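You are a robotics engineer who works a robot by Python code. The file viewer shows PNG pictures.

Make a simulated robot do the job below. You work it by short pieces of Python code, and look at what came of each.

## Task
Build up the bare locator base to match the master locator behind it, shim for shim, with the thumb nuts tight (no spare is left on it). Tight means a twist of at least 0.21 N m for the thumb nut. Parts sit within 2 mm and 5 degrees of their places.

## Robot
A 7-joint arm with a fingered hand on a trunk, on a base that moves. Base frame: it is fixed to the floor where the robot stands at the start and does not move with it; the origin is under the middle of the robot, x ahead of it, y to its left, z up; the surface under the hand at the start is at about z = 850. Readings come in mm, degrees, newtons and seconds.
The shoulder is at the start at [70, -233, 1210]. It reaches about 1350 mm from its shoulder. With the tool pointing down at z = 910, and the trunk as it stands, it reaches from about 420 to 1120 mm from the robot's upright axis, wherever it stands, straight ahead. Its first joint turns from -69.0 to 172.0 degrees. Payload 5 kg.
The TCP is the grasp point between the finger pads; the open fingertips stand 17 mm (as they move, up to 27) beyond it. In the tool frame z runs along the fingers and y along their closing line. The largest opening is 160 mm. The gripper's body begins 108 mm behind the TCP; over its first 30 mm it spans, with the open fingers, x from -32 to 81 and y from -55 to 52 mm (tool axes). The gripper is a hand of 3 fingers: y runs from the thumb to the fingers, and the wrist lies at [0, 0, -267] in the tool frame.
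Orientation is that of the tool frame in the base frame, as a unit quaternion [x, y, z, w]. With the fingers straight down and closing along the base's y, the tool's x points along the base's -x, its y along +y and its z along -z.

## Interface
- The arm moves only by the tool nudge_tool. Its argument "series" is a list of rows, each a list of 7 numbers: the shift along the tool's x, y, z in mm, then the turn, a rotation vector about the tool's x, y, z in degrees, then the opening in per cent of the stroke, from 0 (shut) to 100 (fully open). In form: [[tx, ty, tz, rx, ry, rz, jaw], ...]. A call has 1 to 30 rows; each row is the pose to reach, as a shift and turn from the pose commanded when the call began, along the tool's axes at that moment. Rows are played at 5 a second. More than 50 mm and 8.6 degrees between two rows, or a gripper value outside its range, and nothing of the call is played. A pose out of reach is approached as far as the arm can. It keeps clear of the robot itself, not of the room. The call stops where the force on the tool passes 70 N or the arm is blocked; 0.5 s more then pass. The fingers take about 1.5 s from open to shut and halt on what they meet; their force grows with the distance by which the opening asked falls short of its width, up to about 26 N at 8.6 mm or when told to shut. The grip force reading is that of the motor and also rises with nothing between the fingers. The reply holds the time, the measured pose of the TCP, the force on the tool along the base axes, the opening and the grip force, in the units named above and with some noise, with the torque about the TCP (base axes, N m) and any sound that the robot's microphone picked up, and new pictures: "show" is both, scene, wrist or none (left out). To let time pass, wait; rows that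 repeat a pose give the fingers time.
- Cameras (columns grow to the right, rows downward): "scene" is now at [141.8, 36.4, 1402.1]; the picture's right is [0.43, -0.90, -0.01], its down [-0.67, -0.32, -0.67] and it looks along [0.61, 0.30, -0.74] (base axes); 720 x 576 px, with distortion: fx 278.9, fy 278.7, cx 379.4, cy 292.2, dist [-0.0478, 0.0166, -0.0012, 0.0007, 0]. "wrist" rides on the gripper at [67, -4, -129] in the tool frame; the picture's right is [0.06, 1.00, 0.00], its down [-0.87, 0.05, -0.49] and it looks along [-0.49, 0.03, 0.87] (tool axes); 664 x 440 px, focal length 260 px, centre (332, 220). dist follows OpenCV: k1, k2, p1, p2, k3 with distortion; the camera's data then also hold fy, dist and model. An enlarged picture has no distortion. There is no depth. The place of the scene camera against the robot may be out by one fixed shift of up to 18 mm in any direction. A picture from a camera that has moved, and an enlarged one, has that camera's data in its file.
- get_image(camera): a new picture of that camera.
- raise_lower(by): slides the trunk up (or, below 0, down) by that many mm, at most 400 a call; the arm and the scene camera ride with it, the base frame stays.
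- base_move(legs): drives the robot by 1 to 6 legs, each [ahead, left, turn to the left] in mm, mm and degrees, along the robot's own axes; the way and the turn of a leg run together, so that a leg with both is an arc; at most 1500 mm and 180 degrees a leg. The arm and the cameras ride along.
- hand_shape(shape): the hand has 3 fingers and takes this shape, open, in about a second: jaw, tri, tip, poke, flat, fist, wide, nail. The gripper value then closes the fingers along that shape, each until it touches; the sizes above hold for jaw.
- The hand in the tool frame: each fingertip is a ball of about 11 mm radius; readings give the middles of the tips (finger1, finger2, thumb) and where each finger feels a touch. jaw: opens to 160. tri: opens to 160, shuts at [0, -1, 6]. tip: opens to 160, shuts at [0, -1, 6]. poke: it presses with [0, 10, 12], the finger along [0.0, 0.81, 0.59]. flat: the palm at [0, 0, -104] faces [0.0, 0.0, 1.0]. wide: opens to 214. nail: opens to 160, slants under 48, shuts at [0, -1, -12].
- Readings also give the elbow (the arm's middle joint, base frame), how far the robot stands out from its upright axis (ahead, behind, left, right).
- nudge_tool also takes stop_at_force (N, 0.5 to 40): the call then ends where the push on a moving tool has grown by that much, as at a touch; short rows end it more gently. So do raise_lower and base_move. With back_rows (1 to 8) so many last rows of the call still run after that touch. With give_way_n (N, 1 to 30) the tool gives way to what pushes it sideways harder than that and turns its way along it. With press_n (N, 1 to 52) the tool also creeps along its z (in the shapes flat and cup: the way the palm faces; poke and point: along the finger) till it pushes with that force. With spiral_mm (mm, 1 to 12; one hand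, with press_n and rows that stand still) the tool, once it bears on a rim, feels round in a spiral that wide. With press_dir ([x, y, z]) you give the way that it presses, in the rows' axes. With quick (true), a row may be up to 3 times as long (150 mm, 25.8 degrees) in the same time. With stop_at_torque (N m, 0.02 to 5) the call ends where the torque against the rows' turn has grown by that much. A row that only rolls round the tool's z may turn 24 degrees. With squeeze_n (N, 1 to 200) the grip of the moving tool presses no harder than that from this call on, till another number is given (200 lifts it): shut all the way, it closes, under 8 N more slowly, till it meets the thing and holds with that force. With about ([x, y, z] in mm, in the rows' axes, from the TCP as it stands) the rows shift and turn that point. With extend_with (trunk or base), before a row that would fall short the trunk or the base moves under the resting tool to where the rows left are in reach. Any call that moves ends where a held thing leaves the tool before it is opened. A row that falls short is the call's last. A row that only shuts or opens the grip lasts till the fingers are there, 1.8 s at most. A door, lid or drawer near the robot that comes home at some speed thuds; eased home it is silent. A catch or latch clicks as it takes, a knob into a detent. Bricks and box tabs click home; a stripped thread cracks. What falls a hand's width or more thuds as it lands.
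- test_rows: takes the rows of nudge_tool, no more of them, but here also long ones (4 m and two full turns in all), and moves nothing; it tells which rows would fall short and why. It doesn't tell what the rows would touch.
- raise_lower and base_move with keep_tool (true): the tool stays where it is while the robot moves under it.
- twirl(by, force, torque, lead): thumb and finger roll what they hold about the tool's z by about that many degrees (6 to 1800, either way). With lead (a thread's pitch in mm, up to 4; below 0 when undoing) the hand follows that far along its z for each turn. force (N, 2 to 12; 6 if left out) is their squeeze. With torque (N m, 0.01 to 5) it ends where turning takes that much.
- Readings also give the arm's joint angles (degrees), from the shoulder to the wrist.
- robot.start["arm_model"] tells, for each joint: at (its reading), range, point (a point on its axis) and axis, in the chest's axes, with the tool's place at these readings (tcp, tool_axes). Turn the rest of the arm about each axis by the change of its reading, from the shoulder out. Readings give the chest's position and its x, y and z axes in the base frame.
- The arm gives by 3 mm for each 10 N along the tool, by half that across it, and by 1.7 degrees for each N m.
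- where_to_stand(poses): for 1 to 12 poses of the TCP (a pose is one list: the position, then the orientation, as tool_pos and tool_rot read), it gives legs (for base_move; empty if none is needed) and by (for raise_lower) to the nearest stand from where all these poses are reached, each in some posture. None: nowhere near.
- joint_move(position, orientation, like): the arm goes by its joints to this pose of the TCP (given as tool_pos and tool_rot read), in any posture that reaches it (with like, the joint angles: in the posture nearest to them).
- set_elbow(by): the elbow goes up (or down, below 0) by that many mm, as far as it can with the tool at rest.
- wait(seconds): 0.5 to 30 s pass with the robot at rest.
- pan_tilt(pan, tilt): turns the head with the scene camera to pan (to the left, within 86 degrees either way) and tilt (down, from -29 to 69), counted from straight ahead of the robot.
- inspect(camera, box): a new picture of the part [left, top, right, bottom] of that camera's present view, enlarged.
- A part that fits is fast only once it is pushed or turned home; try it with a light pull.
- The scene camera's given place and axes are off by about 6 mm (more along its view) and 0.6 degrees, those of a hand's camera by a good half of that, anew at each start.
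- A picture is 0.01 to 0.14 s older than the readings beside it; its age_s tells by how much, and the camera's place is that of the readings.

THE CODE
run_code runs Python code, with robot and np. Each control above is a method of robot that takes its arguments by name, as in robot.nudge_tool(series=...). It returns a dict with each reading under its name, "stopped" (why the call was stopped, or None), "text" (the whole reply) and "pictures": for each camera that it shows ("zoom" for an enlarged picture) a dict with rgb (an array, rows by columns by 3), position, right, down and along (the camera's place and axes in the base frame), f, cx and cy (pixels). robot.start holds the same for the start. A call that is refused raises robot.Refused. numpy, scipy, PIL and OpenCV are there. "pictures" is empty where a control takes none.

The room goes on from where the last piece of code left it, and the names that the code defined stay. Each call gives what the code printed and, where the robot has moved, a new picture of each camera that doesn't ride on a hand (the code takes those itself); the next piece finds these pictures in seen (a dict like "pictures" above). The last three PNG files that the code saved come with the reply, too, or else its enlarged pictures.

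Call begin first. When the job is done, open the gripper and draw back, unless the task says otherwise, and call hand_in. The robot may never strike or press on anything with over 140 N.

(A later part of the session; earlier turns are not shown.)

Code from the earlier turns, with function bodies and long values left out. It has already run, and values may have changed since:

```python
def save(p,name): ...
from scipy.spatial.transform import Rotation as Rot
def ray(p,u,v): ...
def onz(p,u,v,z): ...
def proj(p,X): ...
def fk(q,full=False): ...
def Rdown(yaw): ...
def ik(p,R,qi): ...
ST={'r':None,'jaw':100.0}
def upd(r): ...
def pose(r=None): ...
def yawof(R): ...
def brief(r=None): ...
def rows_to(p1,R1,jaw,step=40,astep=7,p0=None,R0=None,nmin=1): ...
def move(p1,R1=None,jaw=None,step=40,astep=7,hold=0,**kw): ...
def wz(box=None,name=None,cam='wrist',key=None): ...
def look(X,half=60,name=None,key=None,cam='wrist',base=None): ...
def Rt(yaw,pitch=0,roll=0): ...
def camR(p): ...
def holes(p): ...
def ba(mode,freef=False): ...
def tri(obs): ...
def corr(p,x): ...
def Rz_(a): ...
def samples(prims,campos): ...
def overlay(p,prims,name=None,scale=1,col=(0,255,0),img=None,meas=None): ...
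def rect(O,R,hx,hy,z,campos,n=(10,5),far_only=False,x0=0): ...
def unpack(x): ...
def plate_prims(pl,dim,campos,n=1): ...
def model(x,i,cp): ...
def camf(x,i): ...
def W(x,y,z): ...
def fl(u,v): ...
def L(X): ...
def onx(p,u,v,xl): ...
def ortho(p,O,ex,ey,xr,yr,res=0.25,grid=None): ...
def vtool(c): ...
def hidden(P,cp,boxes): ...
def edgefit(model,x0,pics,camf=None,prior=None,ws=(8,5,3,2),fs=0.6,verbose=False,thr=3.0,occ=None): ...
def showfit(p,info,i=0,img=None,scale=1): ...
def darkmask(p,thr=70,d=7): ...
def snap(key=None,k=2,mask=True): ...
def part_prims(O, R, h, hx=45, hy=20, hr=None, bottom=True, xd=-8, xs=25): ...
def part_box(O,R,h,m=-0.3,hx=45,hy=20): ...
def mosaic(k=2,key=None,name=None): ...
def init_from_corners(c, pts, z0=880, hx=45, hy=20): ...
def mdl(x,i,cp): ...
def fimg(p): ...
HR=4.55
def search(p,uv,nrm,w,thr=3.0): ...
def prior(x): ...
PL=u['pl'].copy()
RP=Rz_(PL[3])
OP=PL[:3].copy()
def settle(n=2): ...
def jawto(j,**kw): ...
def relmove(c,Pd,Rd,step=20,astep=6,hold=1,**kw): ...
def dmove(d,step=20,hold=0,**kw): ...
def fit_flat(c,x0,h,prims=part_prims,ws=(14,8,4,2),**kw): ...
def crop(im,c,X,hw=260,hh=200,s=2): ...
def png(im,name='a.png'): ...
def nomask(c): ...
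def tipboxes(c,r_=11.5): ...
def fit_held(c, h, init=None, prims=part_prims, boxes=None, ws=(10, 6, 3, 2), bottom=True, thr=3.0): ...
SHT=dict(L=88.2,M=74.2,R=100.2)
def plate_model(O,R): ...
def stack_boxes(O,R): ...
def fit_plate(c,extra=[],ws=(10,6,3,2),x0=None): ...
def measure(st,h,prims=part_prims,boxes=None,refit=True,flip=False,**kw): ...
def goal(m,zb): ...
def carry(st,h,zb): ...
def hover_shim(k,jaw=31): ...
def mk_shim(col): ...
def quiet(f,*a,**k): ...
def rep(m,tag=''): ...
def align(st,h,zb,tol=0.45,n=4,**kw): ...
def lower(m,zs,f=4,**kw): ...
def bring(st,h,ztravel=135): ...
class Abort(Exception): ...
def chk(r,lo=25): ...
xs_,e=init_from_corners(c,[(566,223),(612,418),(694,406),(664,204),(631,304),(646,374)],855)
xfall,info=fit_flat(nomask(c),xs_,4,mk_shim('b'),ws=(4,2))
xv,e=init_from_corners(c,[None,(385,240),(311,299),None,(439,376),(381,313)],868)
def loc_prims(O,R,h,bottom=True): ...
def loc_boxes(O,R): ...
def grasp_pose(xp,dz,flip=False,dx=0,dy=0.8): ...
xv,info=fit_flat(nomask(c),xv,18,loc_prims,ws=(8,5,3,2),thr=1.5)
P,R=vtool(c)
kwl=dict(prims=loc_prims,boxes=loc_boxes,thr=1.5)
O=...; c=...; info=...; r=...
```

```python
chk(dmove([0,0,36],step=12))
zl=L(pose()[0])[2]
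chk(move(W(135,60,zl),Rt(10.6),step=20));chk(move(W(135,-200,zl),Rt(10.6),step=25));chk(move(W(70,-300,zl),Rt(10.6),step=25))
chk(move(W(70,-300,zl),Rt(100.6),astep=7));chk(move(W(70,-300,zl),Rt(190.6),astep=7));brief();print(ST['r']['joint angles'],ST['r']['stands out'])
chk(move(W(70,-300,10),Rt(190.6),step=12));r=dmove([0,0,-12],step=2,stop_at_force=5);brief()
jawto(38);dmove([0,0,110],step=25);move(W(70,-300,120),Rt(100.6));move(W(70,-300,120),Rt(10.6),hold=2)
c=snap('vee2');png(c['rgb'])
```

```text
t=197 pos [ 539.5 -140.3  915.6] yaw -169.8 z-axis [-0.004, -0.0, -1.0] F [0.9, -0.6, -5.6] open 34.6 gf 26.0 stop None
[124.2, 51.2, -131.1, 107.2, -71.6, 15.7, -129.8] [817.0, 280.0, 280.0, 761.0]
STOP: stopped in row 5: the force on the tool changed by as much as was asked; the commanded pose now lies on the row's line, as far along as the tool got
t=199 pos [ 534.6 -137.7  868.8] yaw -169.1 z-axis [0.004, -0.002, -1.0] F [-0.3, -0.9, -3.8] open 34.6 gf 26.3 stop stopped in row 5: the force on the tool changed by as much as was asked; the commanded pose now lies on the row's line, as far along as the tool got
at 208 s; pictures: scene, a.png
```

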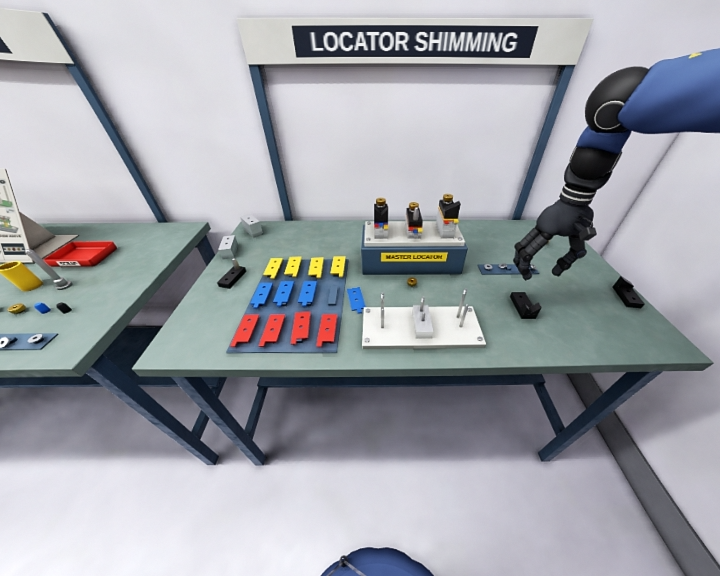

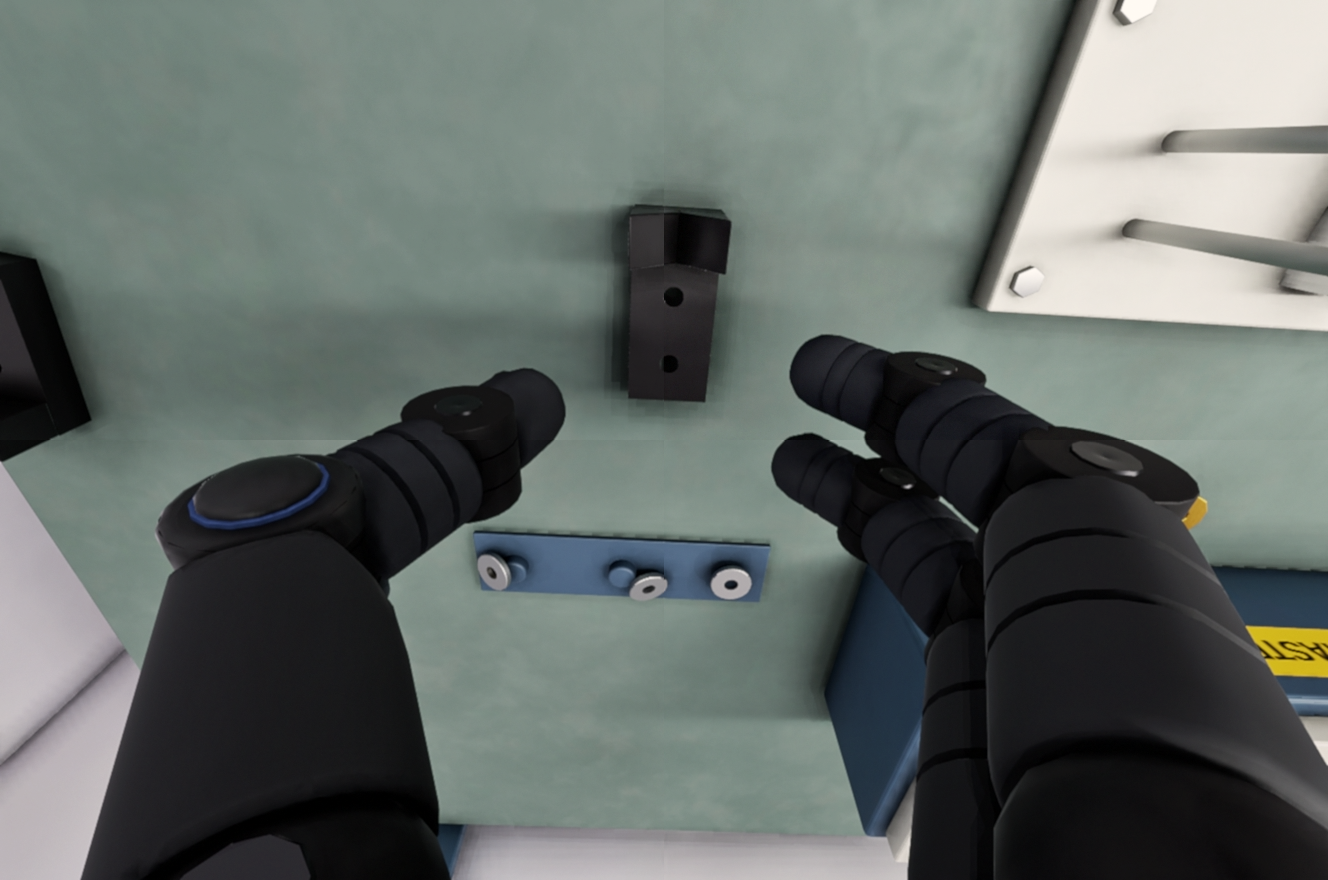

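```python
xv,e=init_from_corners(c,[None,(629,399),(705,402),None,(673,296),(670,364)],869);print(L(xv[:3]),xv[3]-PL[3],e)
move(W(115,-100,135),Rt(10.6));move(W(115,175,135),Rt(xfall[3]),jaw=4);move(xfall[:3]+[0,0,45],Rt(xfall[3]),hold=3);brief()
c=snap();xf,info=fit_flat(c,xfall,4,mk_shim('b'),ws=(12,6,3,2));png(crop(showfit(c,info),c,xf[:3],330,240),'a.png')
relmove(c,*grasp_pose(xfall,26,False,-5,10),step=10);r=dmove([0,0,-12],step=2,stop_at_force=3);brief();print(r.get('touch'),r['fingertips'])
c=snap();png(crop(c['rgb'],c,xf[:3],330,240),'b.png')
```

```text
[  73.29 -298.15    3.07] 0.6229899117801203 0.8078764470225662
t=214 pos [494.3 337.2 899.9] yaw 23.9 z-axis [0.002, 0.0, -1.0] F [0.3, -0.4, 0.2] open 7.2 gf 0.0 stop None
part [493.62 337.09 855.31  23.79] med [0.08] n [40] inl 40
STOP: stopped in row 6: the force on the tool changed by as much as was asked; the commanded pose now lies on the row's line, as far along as the tool got
t=217 pos [493.1 324.9 872.9] yaw 23.9 z-axis [0.002, 0.0, -1.0] F [0.3, 0.5, 1.3] open 6.9 gf 0.0 stop stopped in row 6: the force on the tool changed by as much as was asked; the commanded pose now lies on the row's line, as far along as the tool got
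[[16.8, 11.2, 17.7], None, None] [[14.8, 13.6, 6.3], [-15.2, 13.0, 5.8], [0.1, -14.6, 5.1]]
at 217 s; pictures: scene, a.png, b.png
```

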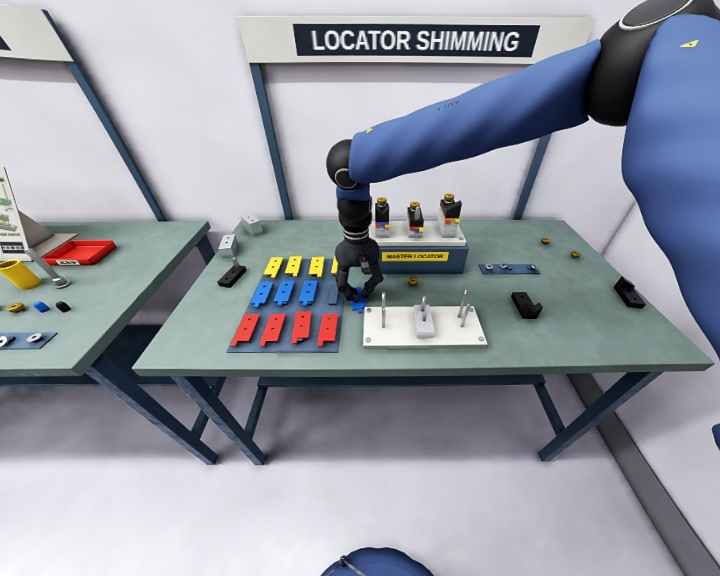

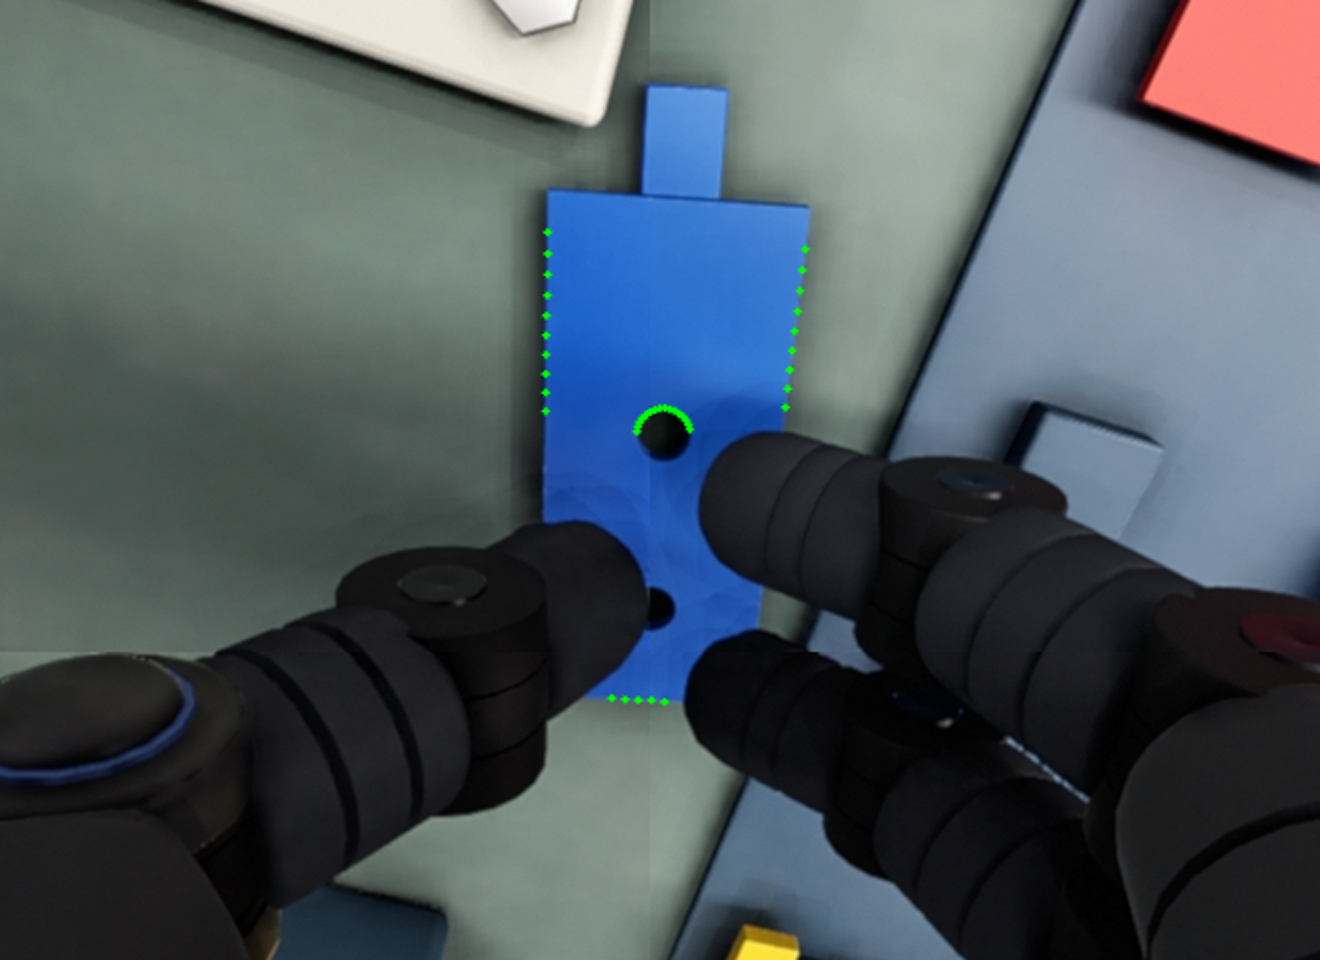

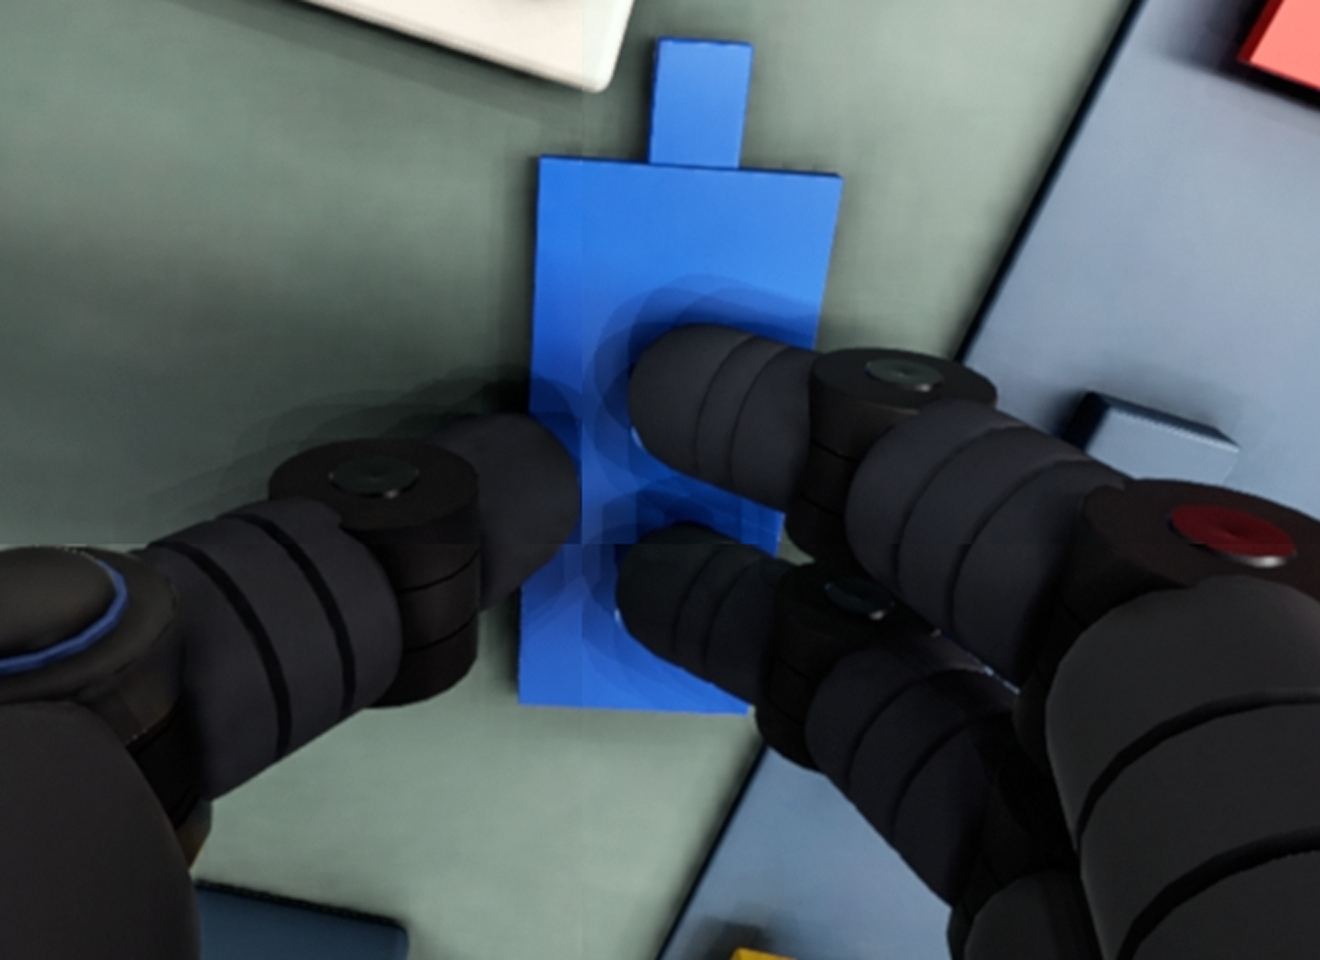

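```python
P,R=pose();d1=R.T@RP@np.array([32,-3,0]);d2=R.T@RP@np.array([32,-60,0])
rows=[[0,0,0,0,0,0,4]]*2+[list(np.r_[d1*k/6,0,0,0,4]) for k in range(1,7)]+[list(np.r_[d1+(d2-d1)*k/11,0,0,13*k/11,4]) for k in range(1,12)]
r=upd(robot.nudge_tool(series=[list(map(float,x)) for x in rows],press_n=4));brief()
dmove([0,0,60],step=10,hold=1);jawto(45);c=snap();png(c['rgb'])
```

```text
t=221 pos [535.7 273.2 873. ] yaw 10.7 z-axis [-0.001, 0.008, -1.0] F [-0.1, 1.4, 3.8] open 6.4 gf 0.0 stop None
at 224 s; pictures: scene, a.png
```

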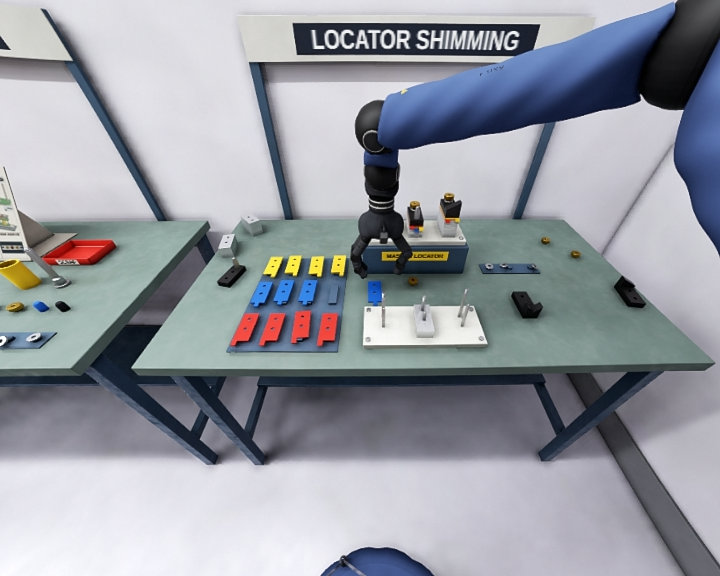

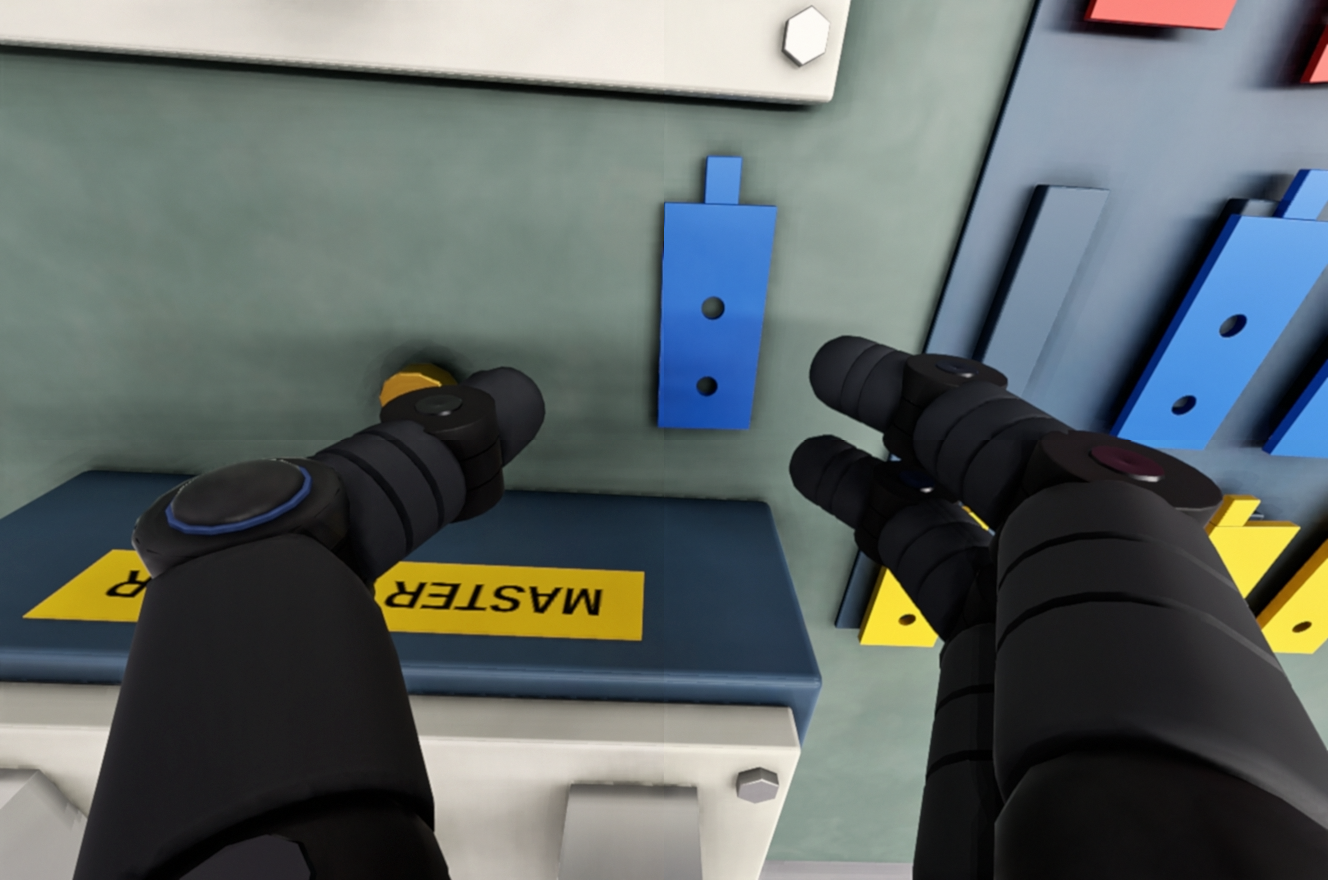

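```python
xs_,e=init_from_corners(c,[(665,203),(658,428),(750,430),(776,207),(713,308),(707,386)],855)
xf,info=fit_flat(nomask(c),xs_,4,mk_shim('b'),ws=(4,2));print(L(xf[:3]),xf[3]-PL[3])
upd(robot.hand_shape(shape='nail'));jawto(30);print(ST['r']['opening'],ST['r']['fingertips'])
relmove(c,*grasp_pose(xf,18),step=10);c=snap();xf,info=fit_flat(nomask(c),xf,4,mk_shim('b'),ws=(10,6,3,2))
relmove(c,*grasp_pose(xf,2),step=4,stop_at_force=3)
r=upd(robot.nudge_tool(series=[[0,0,0,0,0,0,30]]*5,press_n=3));brief();print(r.get('touch'),r['fingertips'])
c=snap();xf,info=fit_flat(c,xf,4,mk_shim('b'),ws=(10,6,3,2));P,R=vtool(c);print('part in tool',R.T@(xf[:3]-P),xf[3]-yawof(R))
png(crop(showfit(c,info),c,xf[:3],330,240))
```

```text
part [530.6  288.51 855.21  12.35] med [0.11] n [98] inl 98
[142.68 120.86 -11.53] 1.71454227386098
48.1 [[15.8, 33.4, -11.8], [-14.7, 33.4, -11.8], [0.4, -35.6, -13.3]]
part [527.97 289.94 855.97  12.49] med [0.12] n [98] inl 98
t=232 pos [528.9 289.2 852.2] yaw 12.4 z-axis [-0.004, -0.002, -1.0] F [0.5, 0.4, -0.3] open 48.1 gf 0.0 stop None
None [[15.8, 33.4, -11.8], [-14.7, 33.4, -11.8], [0.4, -35.6, -13.3]]
part [528.68 288.55 855.91  12.37] med [0.12] n [61] inl 61
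part in tool [ 0.55  0.4  -4.  ] 0.024763568312829776
at 233 s; pictures: scene, a.png
```

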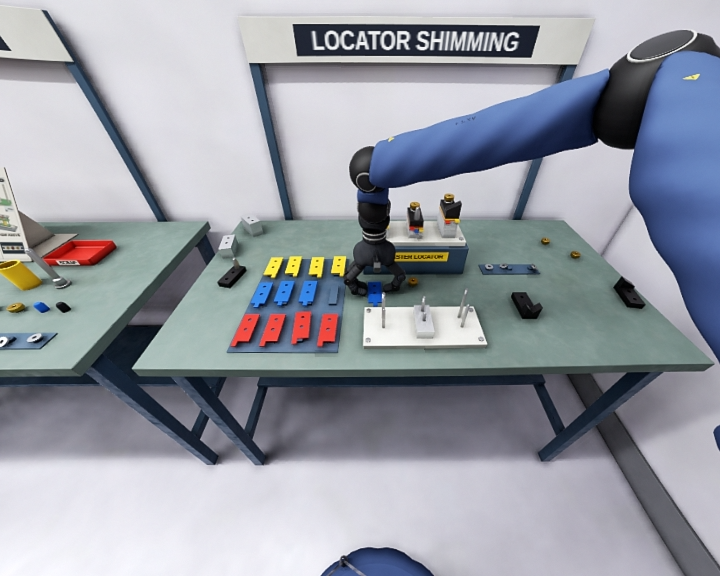

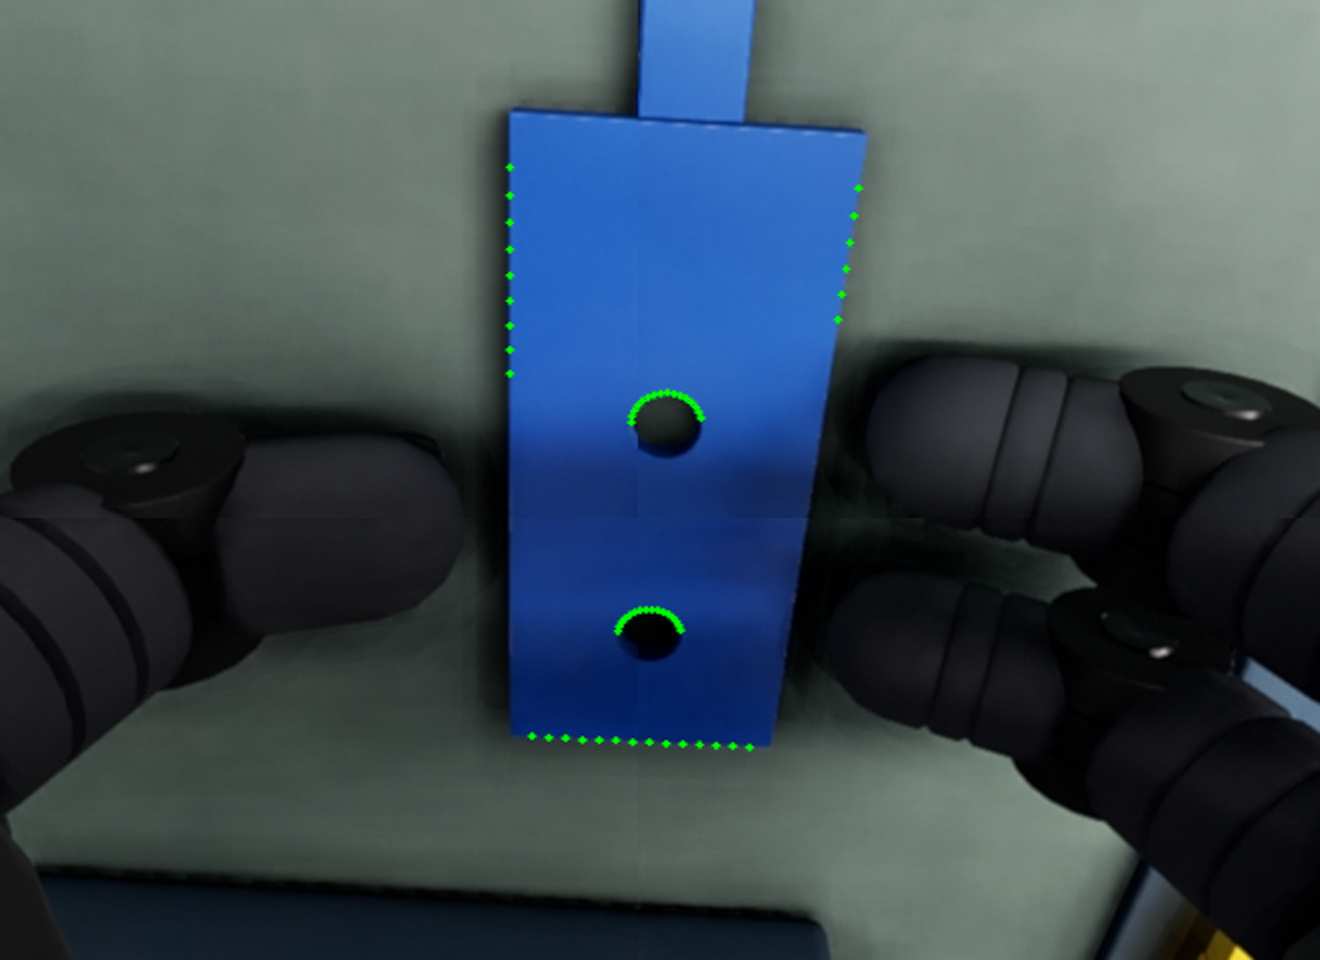

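```python
r=upd(robot.nudge_tool(series=[[0,0,0,0,0,0,30]]*6,press_n=3));brief();print(r.get('touch'),r['fingertips'],r['mean force'])
ST['held']=(R.T@(xf[:3]-P),R.T@Rz_(xf[3]))
ST['jaw']=0;r=upd(robot.nudge_tool(series=[[0,0,0,0,0,0,0]]*6,press_n=3,squeeze_n=5));brief();print(r.get('touch'),r['fingertips'])
c=snap();ims=[crop(c['rgb'],c,xf[:3],250,240,1.3)]
r=dmove([0,0,10],step=5,hold=2);brief();print(r.get('touch'),r['fingertips'])
c=snap();O,Rr,info=fit_held(c,4,prims=mk_shim('b'),ws=(14,8,4,2));ims.append(crop(showfit(c,info),c,O,250,240,1.3));png(np.hstack(ims))
```

```text
t=234 pos [528.6 288.4 848.6] yaw 12.3 z-axis [-0.0, 0.002, -1.0] F [0.3, -1.1, 4.0] open 48.1 gf 0.2 stop None
[[13.4, 27.5, -1.2], [-16.8, 28.6, -1.7], None] [[15.8, 33.4, -11.8], [-14.7, 33.4, -11.8], [0.4, -35.6, -13.3]] [-0.23, -0.03, 2.09]
t=236 pos [528.7 288.1 848.9] yaw 12.3 z-axis [0.0, 0.0, -1.0] F [-0.4, -0.6, 5.1] open 31.8 gf 4.9 stop None
[[15.2, 18.8, -5.2], [-14.5, 18.4, -5.4], [-1.7, -21.0, -2.3]] [[14.8, 26.1, -11.8], [-15.0, 25.4, -11.6], [0.2, -29.5, -12.4]]
t=237 pos [528.4 289.7 858.2] yaw 12.4 z-axis [0.0, 0.0, -1.0] F [-0.7, 0.6, -0.1] open 31.6 gf 4.9 stop None
[[15.6, 19.5, -1.3], [-14.1, 19.9, -1.9], [-1.3, -20.9, -2.4]] [[14.9, 26.3, -11.2], [-15.0, 25.4, -11.6], [0.2, -29.5, -12.4]]
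held [ 0.39 -0.19 -5.15] rot [ 1.91 -1.   -0.15] med [0.09] n [68] inl 67 sd [0.05 0.01 0.09 0.2  0.07 0.04]
at 237 s; pictures: scene, a.png
```

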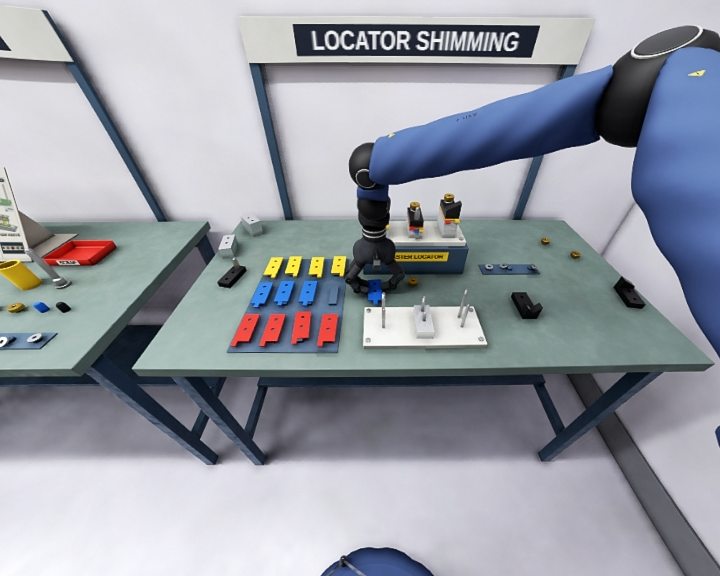

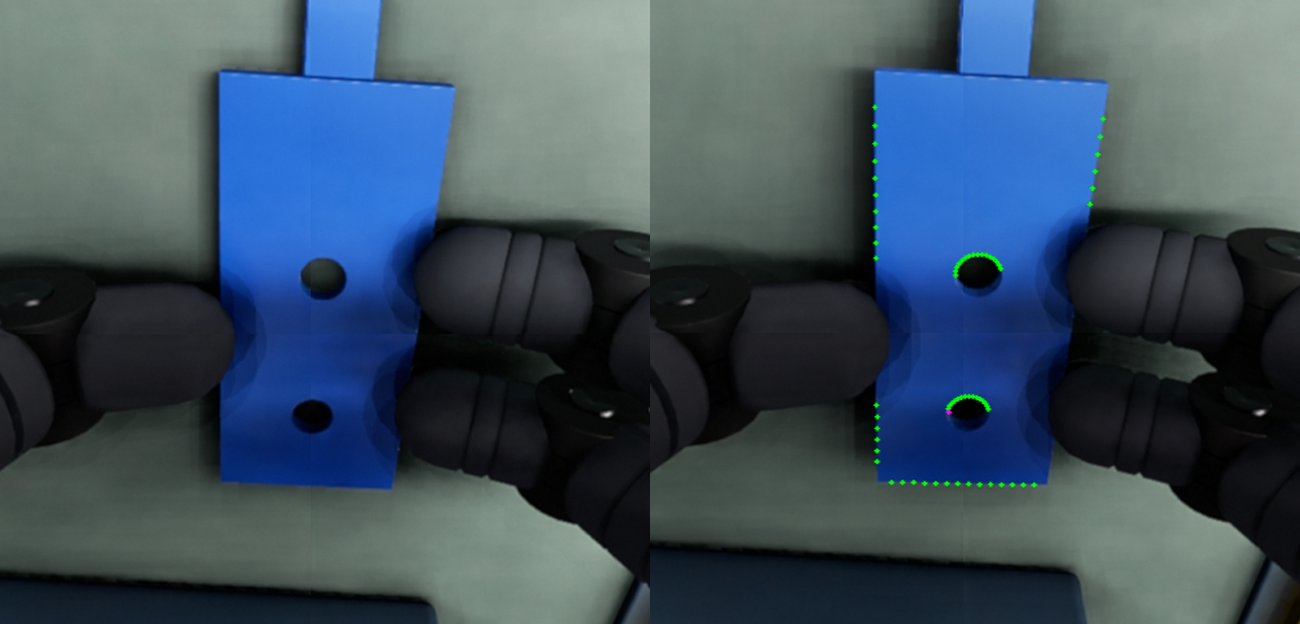

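```python
kwb=dict(prims=mk_shim('b'))
for i in range(2):
    r=upd(robot.wait(seconds=5));c=snap();O,Rr,info=fit_held(c,4,**kwb);print(r['opening'],r.get('touch'),r['fingertips'])
for i in range(2):
    chk(dmove(RP@[0,20,0],step=20));r=chk(dmove(RP@[0,-20,0],step=20,hold=1));c=snap();O,Rr,info=fit_held(c,4,**kwb);print(r['opening'],r.get('touch'),r['fingertips'])
png(crop(showfit(c,info),c,O,250,240,1.3))
```

```text
held [ 0.38 -0.51 -5.17] rot [ 1.36 -0.62 -0.16] med [0.08] n [68] inl 67 sd [0.05 0.01 0.09 0.2  0.07 0.04]
31.2 [[14.9, 19.4, -2.0], [-14.9, 19.3, -2.3], [0.4, -21.0, -1.6]] [[15.3, 26.3, -11.4], [-15.0, 25.4, -11.6], [0.2, -29.5, -12.4]]
held [ 0.39 -0.51 -5.17] rot [ 1.38 -0.64 -0.16] med [0.08] n [68] inl 67 sd [0.05 0.01 0.09 0.2  0.07 0.04]
31.2 [[14.5, 19.2, -1.9], [-14.6, 18.8, -1.0], [0.1, -21.0, -2.1]] [[15.3, 26.3, -11.4], [-15.0, 25.4, -11.6], [0.2, -29.5, -12.4]]
held [ 0.4  -0.58 -5.19] rot [ 1.46 -0.58 -0.1 ] med [0.08] n [68] inl 67 sd [0.05 0.01 0.09 0.2  0.07 0.04]
31.2 [[14.8, 19.7, -1.6], [-15.1, 19.3, -1.7], [-0.5, -21.5, -2.4]] [[15.3, 26.3, -11.4], [-15.0, 25.4, -11.6], [0.2, -29.5, -12.4]]
held [ 0.38 -0.6  -5.2 ] rot [ 1.35 -0.52 -0.13] med [0.08] n [68] inl 67 sd [0.05 0.01 0.09 0.2  0.07 0.04]
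31.2 [[15.3, 19.6, -2.0], [-15.0, 18.9, -2.1], [-0.6, -20.8, -1.8]] [[15.3, 26.3, -11.4], [-15.0, 25.4, -11.6], [0.2, -29.5, -12.4]]
at 250 s; pictures: scene, a.png
```

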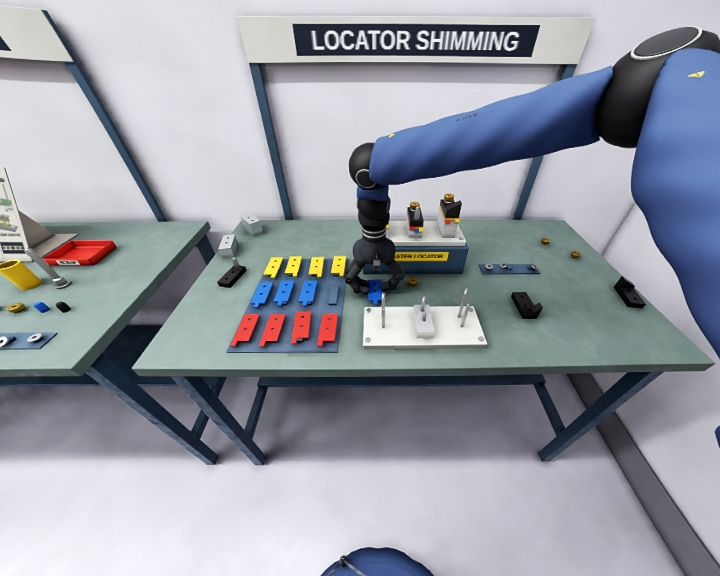

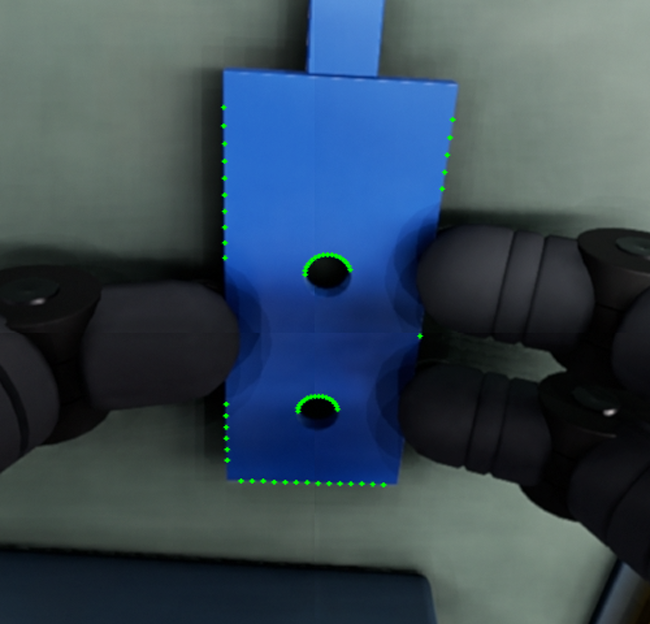

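```python
def guard(m):
    chk(ST['r'])
    t,Q=ST['held'];t0,Q0=ST['held0'];da=np.degrees(Rot.from_matrix(Q@Q0.T).magnitude())
    if np.linalg.norm(t-t0)>2.5 or da>4: raise Abort('part moved in hand %s %.1f deg'%(t-t0,da))
    return m
def align(st,h,zb,tol=0.45,n=4,**kw):
    m=quiet(measure,st,h,**kw);rep(m,'align');guard(m)
    for it in range(n):
        if m['err']<tol and abs(m['z']-zb)<1.5 and np.abs(m['rv']).max()<0.8: break
        chk(relmove(m['c'],*goal(m,zb),step=5,hold=2));m=quiet(measure,st,h,**kw);rep(m,'align');guard(m)
    return m
def lower(m,zs,f=4,step=3,**kw):
    for zb in zs:
        r=chk(quiet(relmove,m['c'],*goal(m,zb),step=step,hold=1,stop_at_force=f));m=quiet(measure,m['st'],m['h'],**kw);rep(m,'lower->%g%s'%(zb,' STOPPED' if r['stopped'] else ''))
        m['stopped']=r['stopped'];ST['m']=m;guard(m)
        if r['stopped']: break
    return m
def bring(st,h,ztravel=135,step=15):
    ST['held0']=ST['held']
    P,R=pose();Pg,Rg=carry(st,h,ztravel)
    chk(move([P[0],P[1],Pg[2]],step=step));chk(move(Pg,Rg,step=step,astep=4));chk(move(*carry(st,h,SHT[st]+9),step=12,hold=2))
bring('M',4,112,10)
m=align('M',4,SHT['M']+3,**kwb);png(ST['im'],'a.png')
```

```text
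align z 82.7 stud [-0.48  1.32] dowel [-0.48  1.33] rot [ 0.06 -0.19 -0.02] F [0.1, 0.5, 0.0] held [ 0.27 -0.65 -4.97]
align z 77.2 stud [ 0.71 -0.11] dowel [ 0.71 -0.09] rot [ 0.03 -0.17 -0.04] F [-0.4, -0.4, -0.5] held [ 0.23 -0.65 -4.93]
align z 76.8 stud [ 0.54 -0.49] dowel [ 0.54 -0.47] rot [-0.39  0.41 -0.04] F [0.4, -0.4, -1.0] held [ 0.22 -0.65 -4.94]
align z 77.5 stud [-0.44 -0.39] dowel [-0.44 -0.36] rot [ 0.2  -0.07 -0.04] F [0.3, -0.1, -0.5] held [ 0.22 -0.65 -4.93]
align z 76.9 stud [-0.23  0.95] dowel [-0.23  0.97] rot [ 0.16 -0.06 -0.03] F [-0.2, -0.1, -0.3] held [ 0.23 -0.64 -4.94]
at 261 s; pictures: scene, a.png
```

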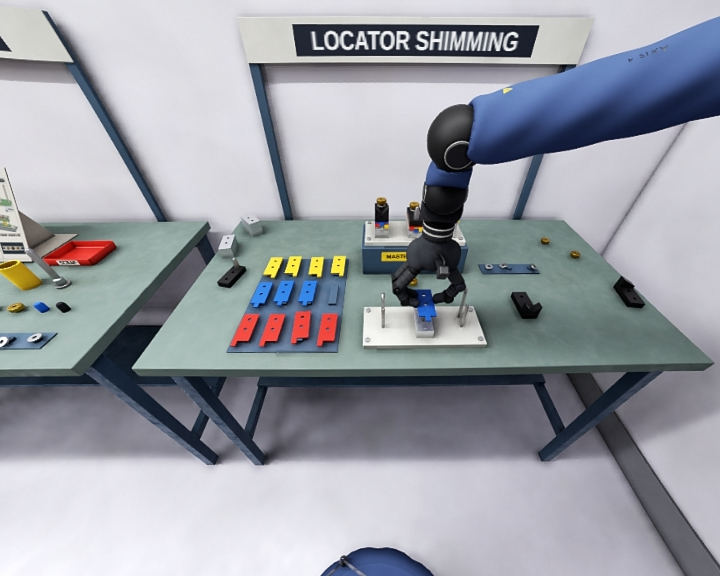

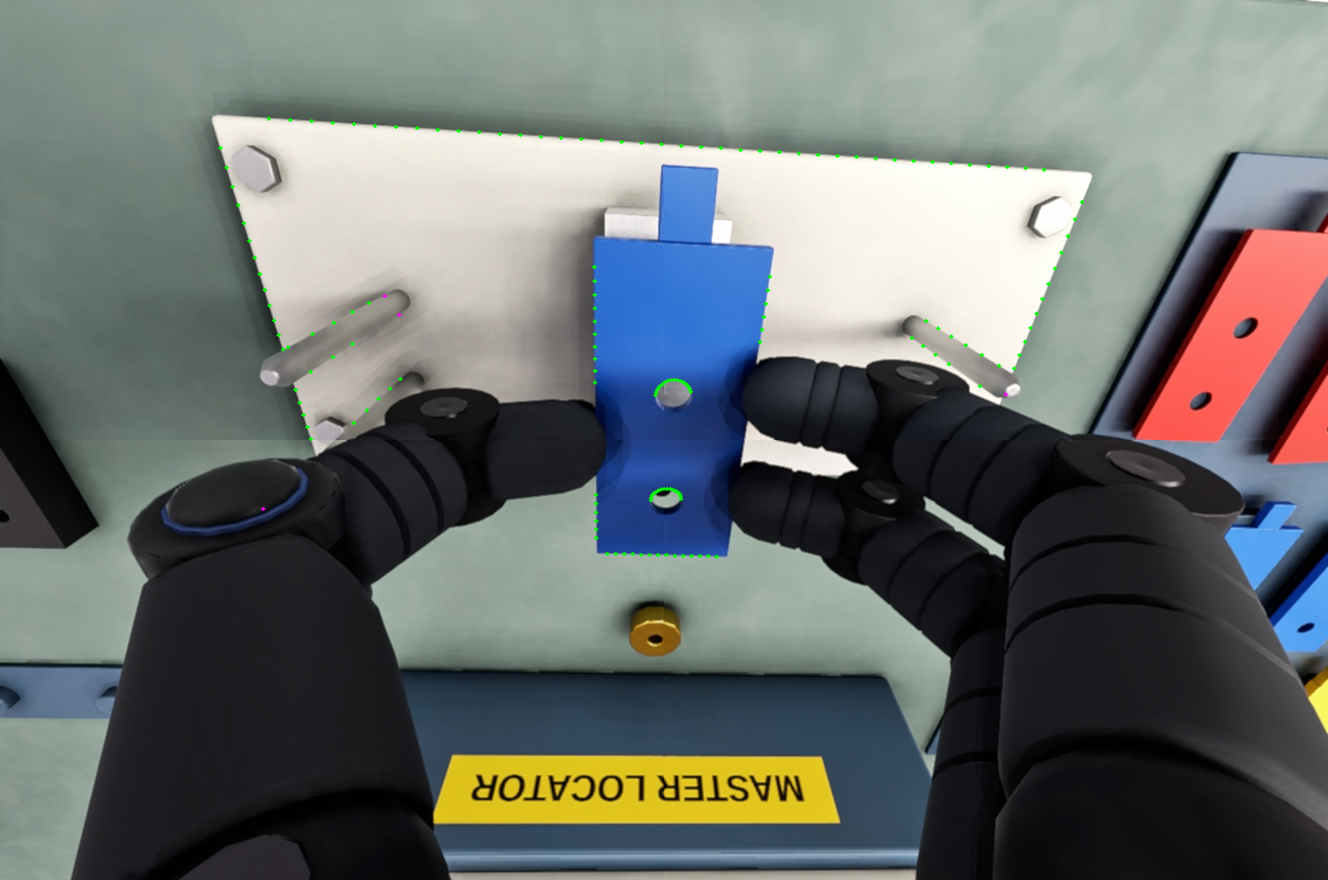

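```python
def shift(d,n=1,hold=2,**kw):
    R=pose()[1];dd=R.T@RP@np.array(d,float)
    rows=[list(map(float,np.r_[dd*k/n,0,0,0,ST['jaw']])) for k in range(1,n+1)]
    return chk(upd(robot.nudge_tool(series=rows+[rows[-1]]*hold,**kw)))
prev=m['sb'].copy();pp=L(pose()[0])
for d in ([0,-.3,0],[0,-.3,0],[0,-.3,0],[0.3,0,0],[0,0,.4],[0,0,.8],[0,0,1.5],[0,0,3],[0,0,-1],[0,0,-1],[0,0,-1],[0,0,-1],[0,0,-1]):
    r=shift(d);m=quiet(measure,'M',4,refit=False);p_=L(pose()[0]);print(d,'moved',m['sb']-prev,'read',p_-pp,'err',m['sb']-[25,0,74.2],r['chest position']);prev=m['sb'].copy();pp=p_
png(crop(ST['im'],m['c'],m['O'],200,150,1))
```

```text
[0, -0.3, 0] moved [-0.06 -0.16  0.03] read [-0.02 -0.1   0.  ] err [-0.29  0.79  2.79] [-240.6, 142.1, 1208.1]
[0, -0.3, 0] moved [ 0.02 -0.01  0.59] read [-0.38 -0.95  1.8 ] err [-0.28  0.78  3.38] [-240.7, 142.1, 1208.1]
[0, -0.3, 0] moved [ 0.02 -0.03 -0.01] read [0. 0. 0.] err [-0.25  0.74  3.37] [-240.7, 142.1, 1208.1]
[0.3, 0, 0] moved [-0.01  0.   -0.03] read [0. 0. 0.] err [-0.26  0.75  3.34] [-240.7, 142.1, 1208.1]
[0, 0, 0.4] moved [-0.    0.02  0.62] read [ 0.51  0.01 -0.7 ] err [-0.26  0.76  3.96] [-240.7, 142.1, 1208.1]
[0, 0, 0.8] moved [ 0.05 -0.05  0.58] read [-0.35  1.39  0.  ] err [-0.21  0.72  4.54] [-240.7, 142.1, 1208.1]
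[0, 0, 1.5] moved [ 0.55 -0.13  1.9 ] read [ 0.91 -2.21  3.8 ] err [0.33 0.58 6.45] [-240.7, 142.1, 1208.1]
[0, 0, 3] moved [ 0.14 -0.04  2.64] read [0.25 0.26 2.4 ] err [0.47 0.54 9.08] [-240.7, 142.1, 1208.1]
[0, 0, -1] moved [ 0.07 -0.01 -0.6 ] read [ 0.   0.  -0.5] err [0.54 0.53 8.48] [-240.6, 142.1, 1208.1]
[0, 0, -1] moved [-0.97 -0.08 -1.48] read [-0.1   0.53 -2.9 ] err [-0.42  0.46  7.  ] [-240.6, 142.1, 1208.1]
[0, 0, -1] moved [ 0.67  0.01 -0.62] read [-0.16  0.23 -1.9 ] err [0.25 0.47 6.38] [-240.6, 142.1, 1208.1]
[0, 0, -1] moved [-0.09 -0.07 -1.37] read [ 0.11 -1.04  0.3 ] err [0.16 0.39 5.01] [-240.6, 142.1, 1208.1]
[0, 0, -1] moved [ 0.03 -0.04 -0.81] read [ 0.18 -0.14 -0.9 ] err [0.19 0.36 4.19] [-240.7, 142.1, 1208.1]
at 270 s; pictures: scene, a.png
```

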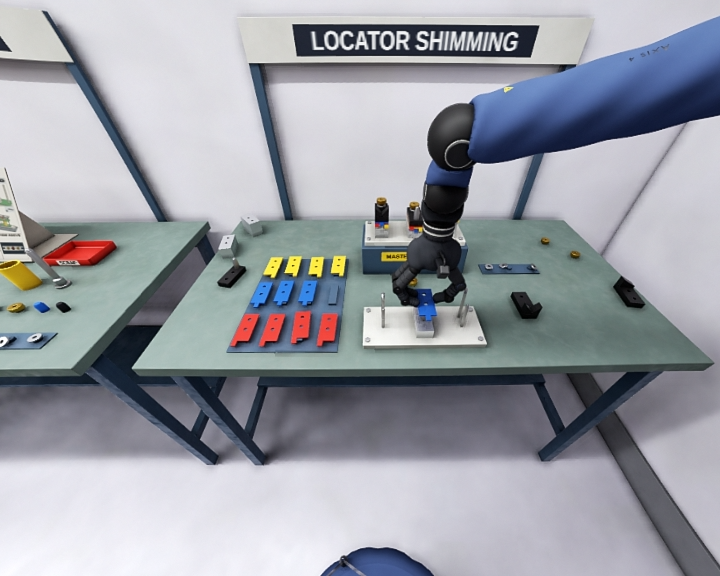

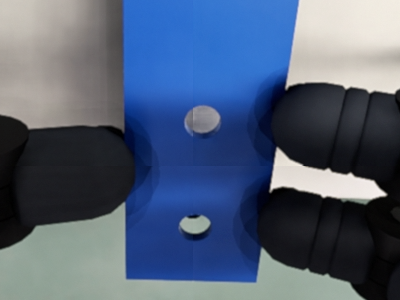

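```python
def stepto(m,dz,g=0.4,f=None,n=1,**kw):
    # lower by dz with a share g of the lateral and angular correction
    P0,R0=vtool(m['c']);Pd,Rd=goal(m,m['z'])
    d=(Pd-P0)*g+m['Rp']@[0,0,dz];rv=np.degrees(Rot.from_matrix(R0.T@Rd).as_rotvec())*g
    d=R0.T@d;dl=R0.T@((Pd-P0)*g)
    rows=[list(map(float,np.r_[dl+(d-dl)*k/n,rv,ST['jaw']])) for k in range(1,n+1)]
    r=chk(upd(robot.nudge_tool(series=rows+[rows[-1]]*1,**({'stop_at_force':f} if f else {}))))
    m=quiet(measure,m['st'],m['h'],**kw);m['stopped']=r['stopped'];ST['m']=m;rep(m,'step %g%s'%(dz,' STOPPED' if r['stopped'] else ''));guard(m)
    return m
for i in range(8):
    m=stepto(m,-1.3,**kwb)
    if m['z']<SHT['M']-4 or np.linalg.norm(ST['r']['wrist_force'])>3: break
png(crop(ST['im'],m['c'],m['O'],250,240,1.5))
```

```text
step -1.3 z 76.9 stud [0.16 0.31] dowel [0.16 0.33] rot [ 0.18 -0.06 -0.03] F [-0.5, -1.0, -0.9] held [ 0.22 -0.65 -4.93]
step -1.3 z 75.4 stud [0.26 0.29] dowel [0.26 0.31] rot [-0.3   0.05 -0.03] F [-0.2, -1.3, -0.6] held [ 0.22 -0.64 -4.95]
step -1.3 z 73.9 stud [0.29 0.09] dowel [0.29 0.11] rot [-0.31  0.03 -0.03] F [0.0, -0.3, -0.4] held [ 0.21 -0.64 -4.96]
step -1.3 z 73.4 stud [0.34 0.07] dowel [0.34 0.08] rot [-0.3   0.01 -0.03] F [-0.5, -0.3, -0.5] held [ 0.2  -0.64 -4.93]
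step -1.3 z 71.9 stud [-0.55 -0.03] dowel [-0.55 -0.02] rot [ 0.28  0.08 -0.02] F [-0.3, -0.4, -0.7] held [ 0.21 -0.64 -4.96]
step -1.3 z 70.4 stud [-0.58  0.26] dowel [-0.58  0.27] rot [ 0.17  0.09 -0.02] F [-0.3, -0.6, 0.5] held [ 0.22 -0.63 -4.97]
step -1.3 z 69.4 stud [-0.43  0.21] dowel [-0.43  0.22] rot [ 0.16  0.09 -0.02] F [-0.3, 0.1, -0.4] held [ 0.24 -0.63 -4.97]
at 274 s; pictures: scene, a.png
```

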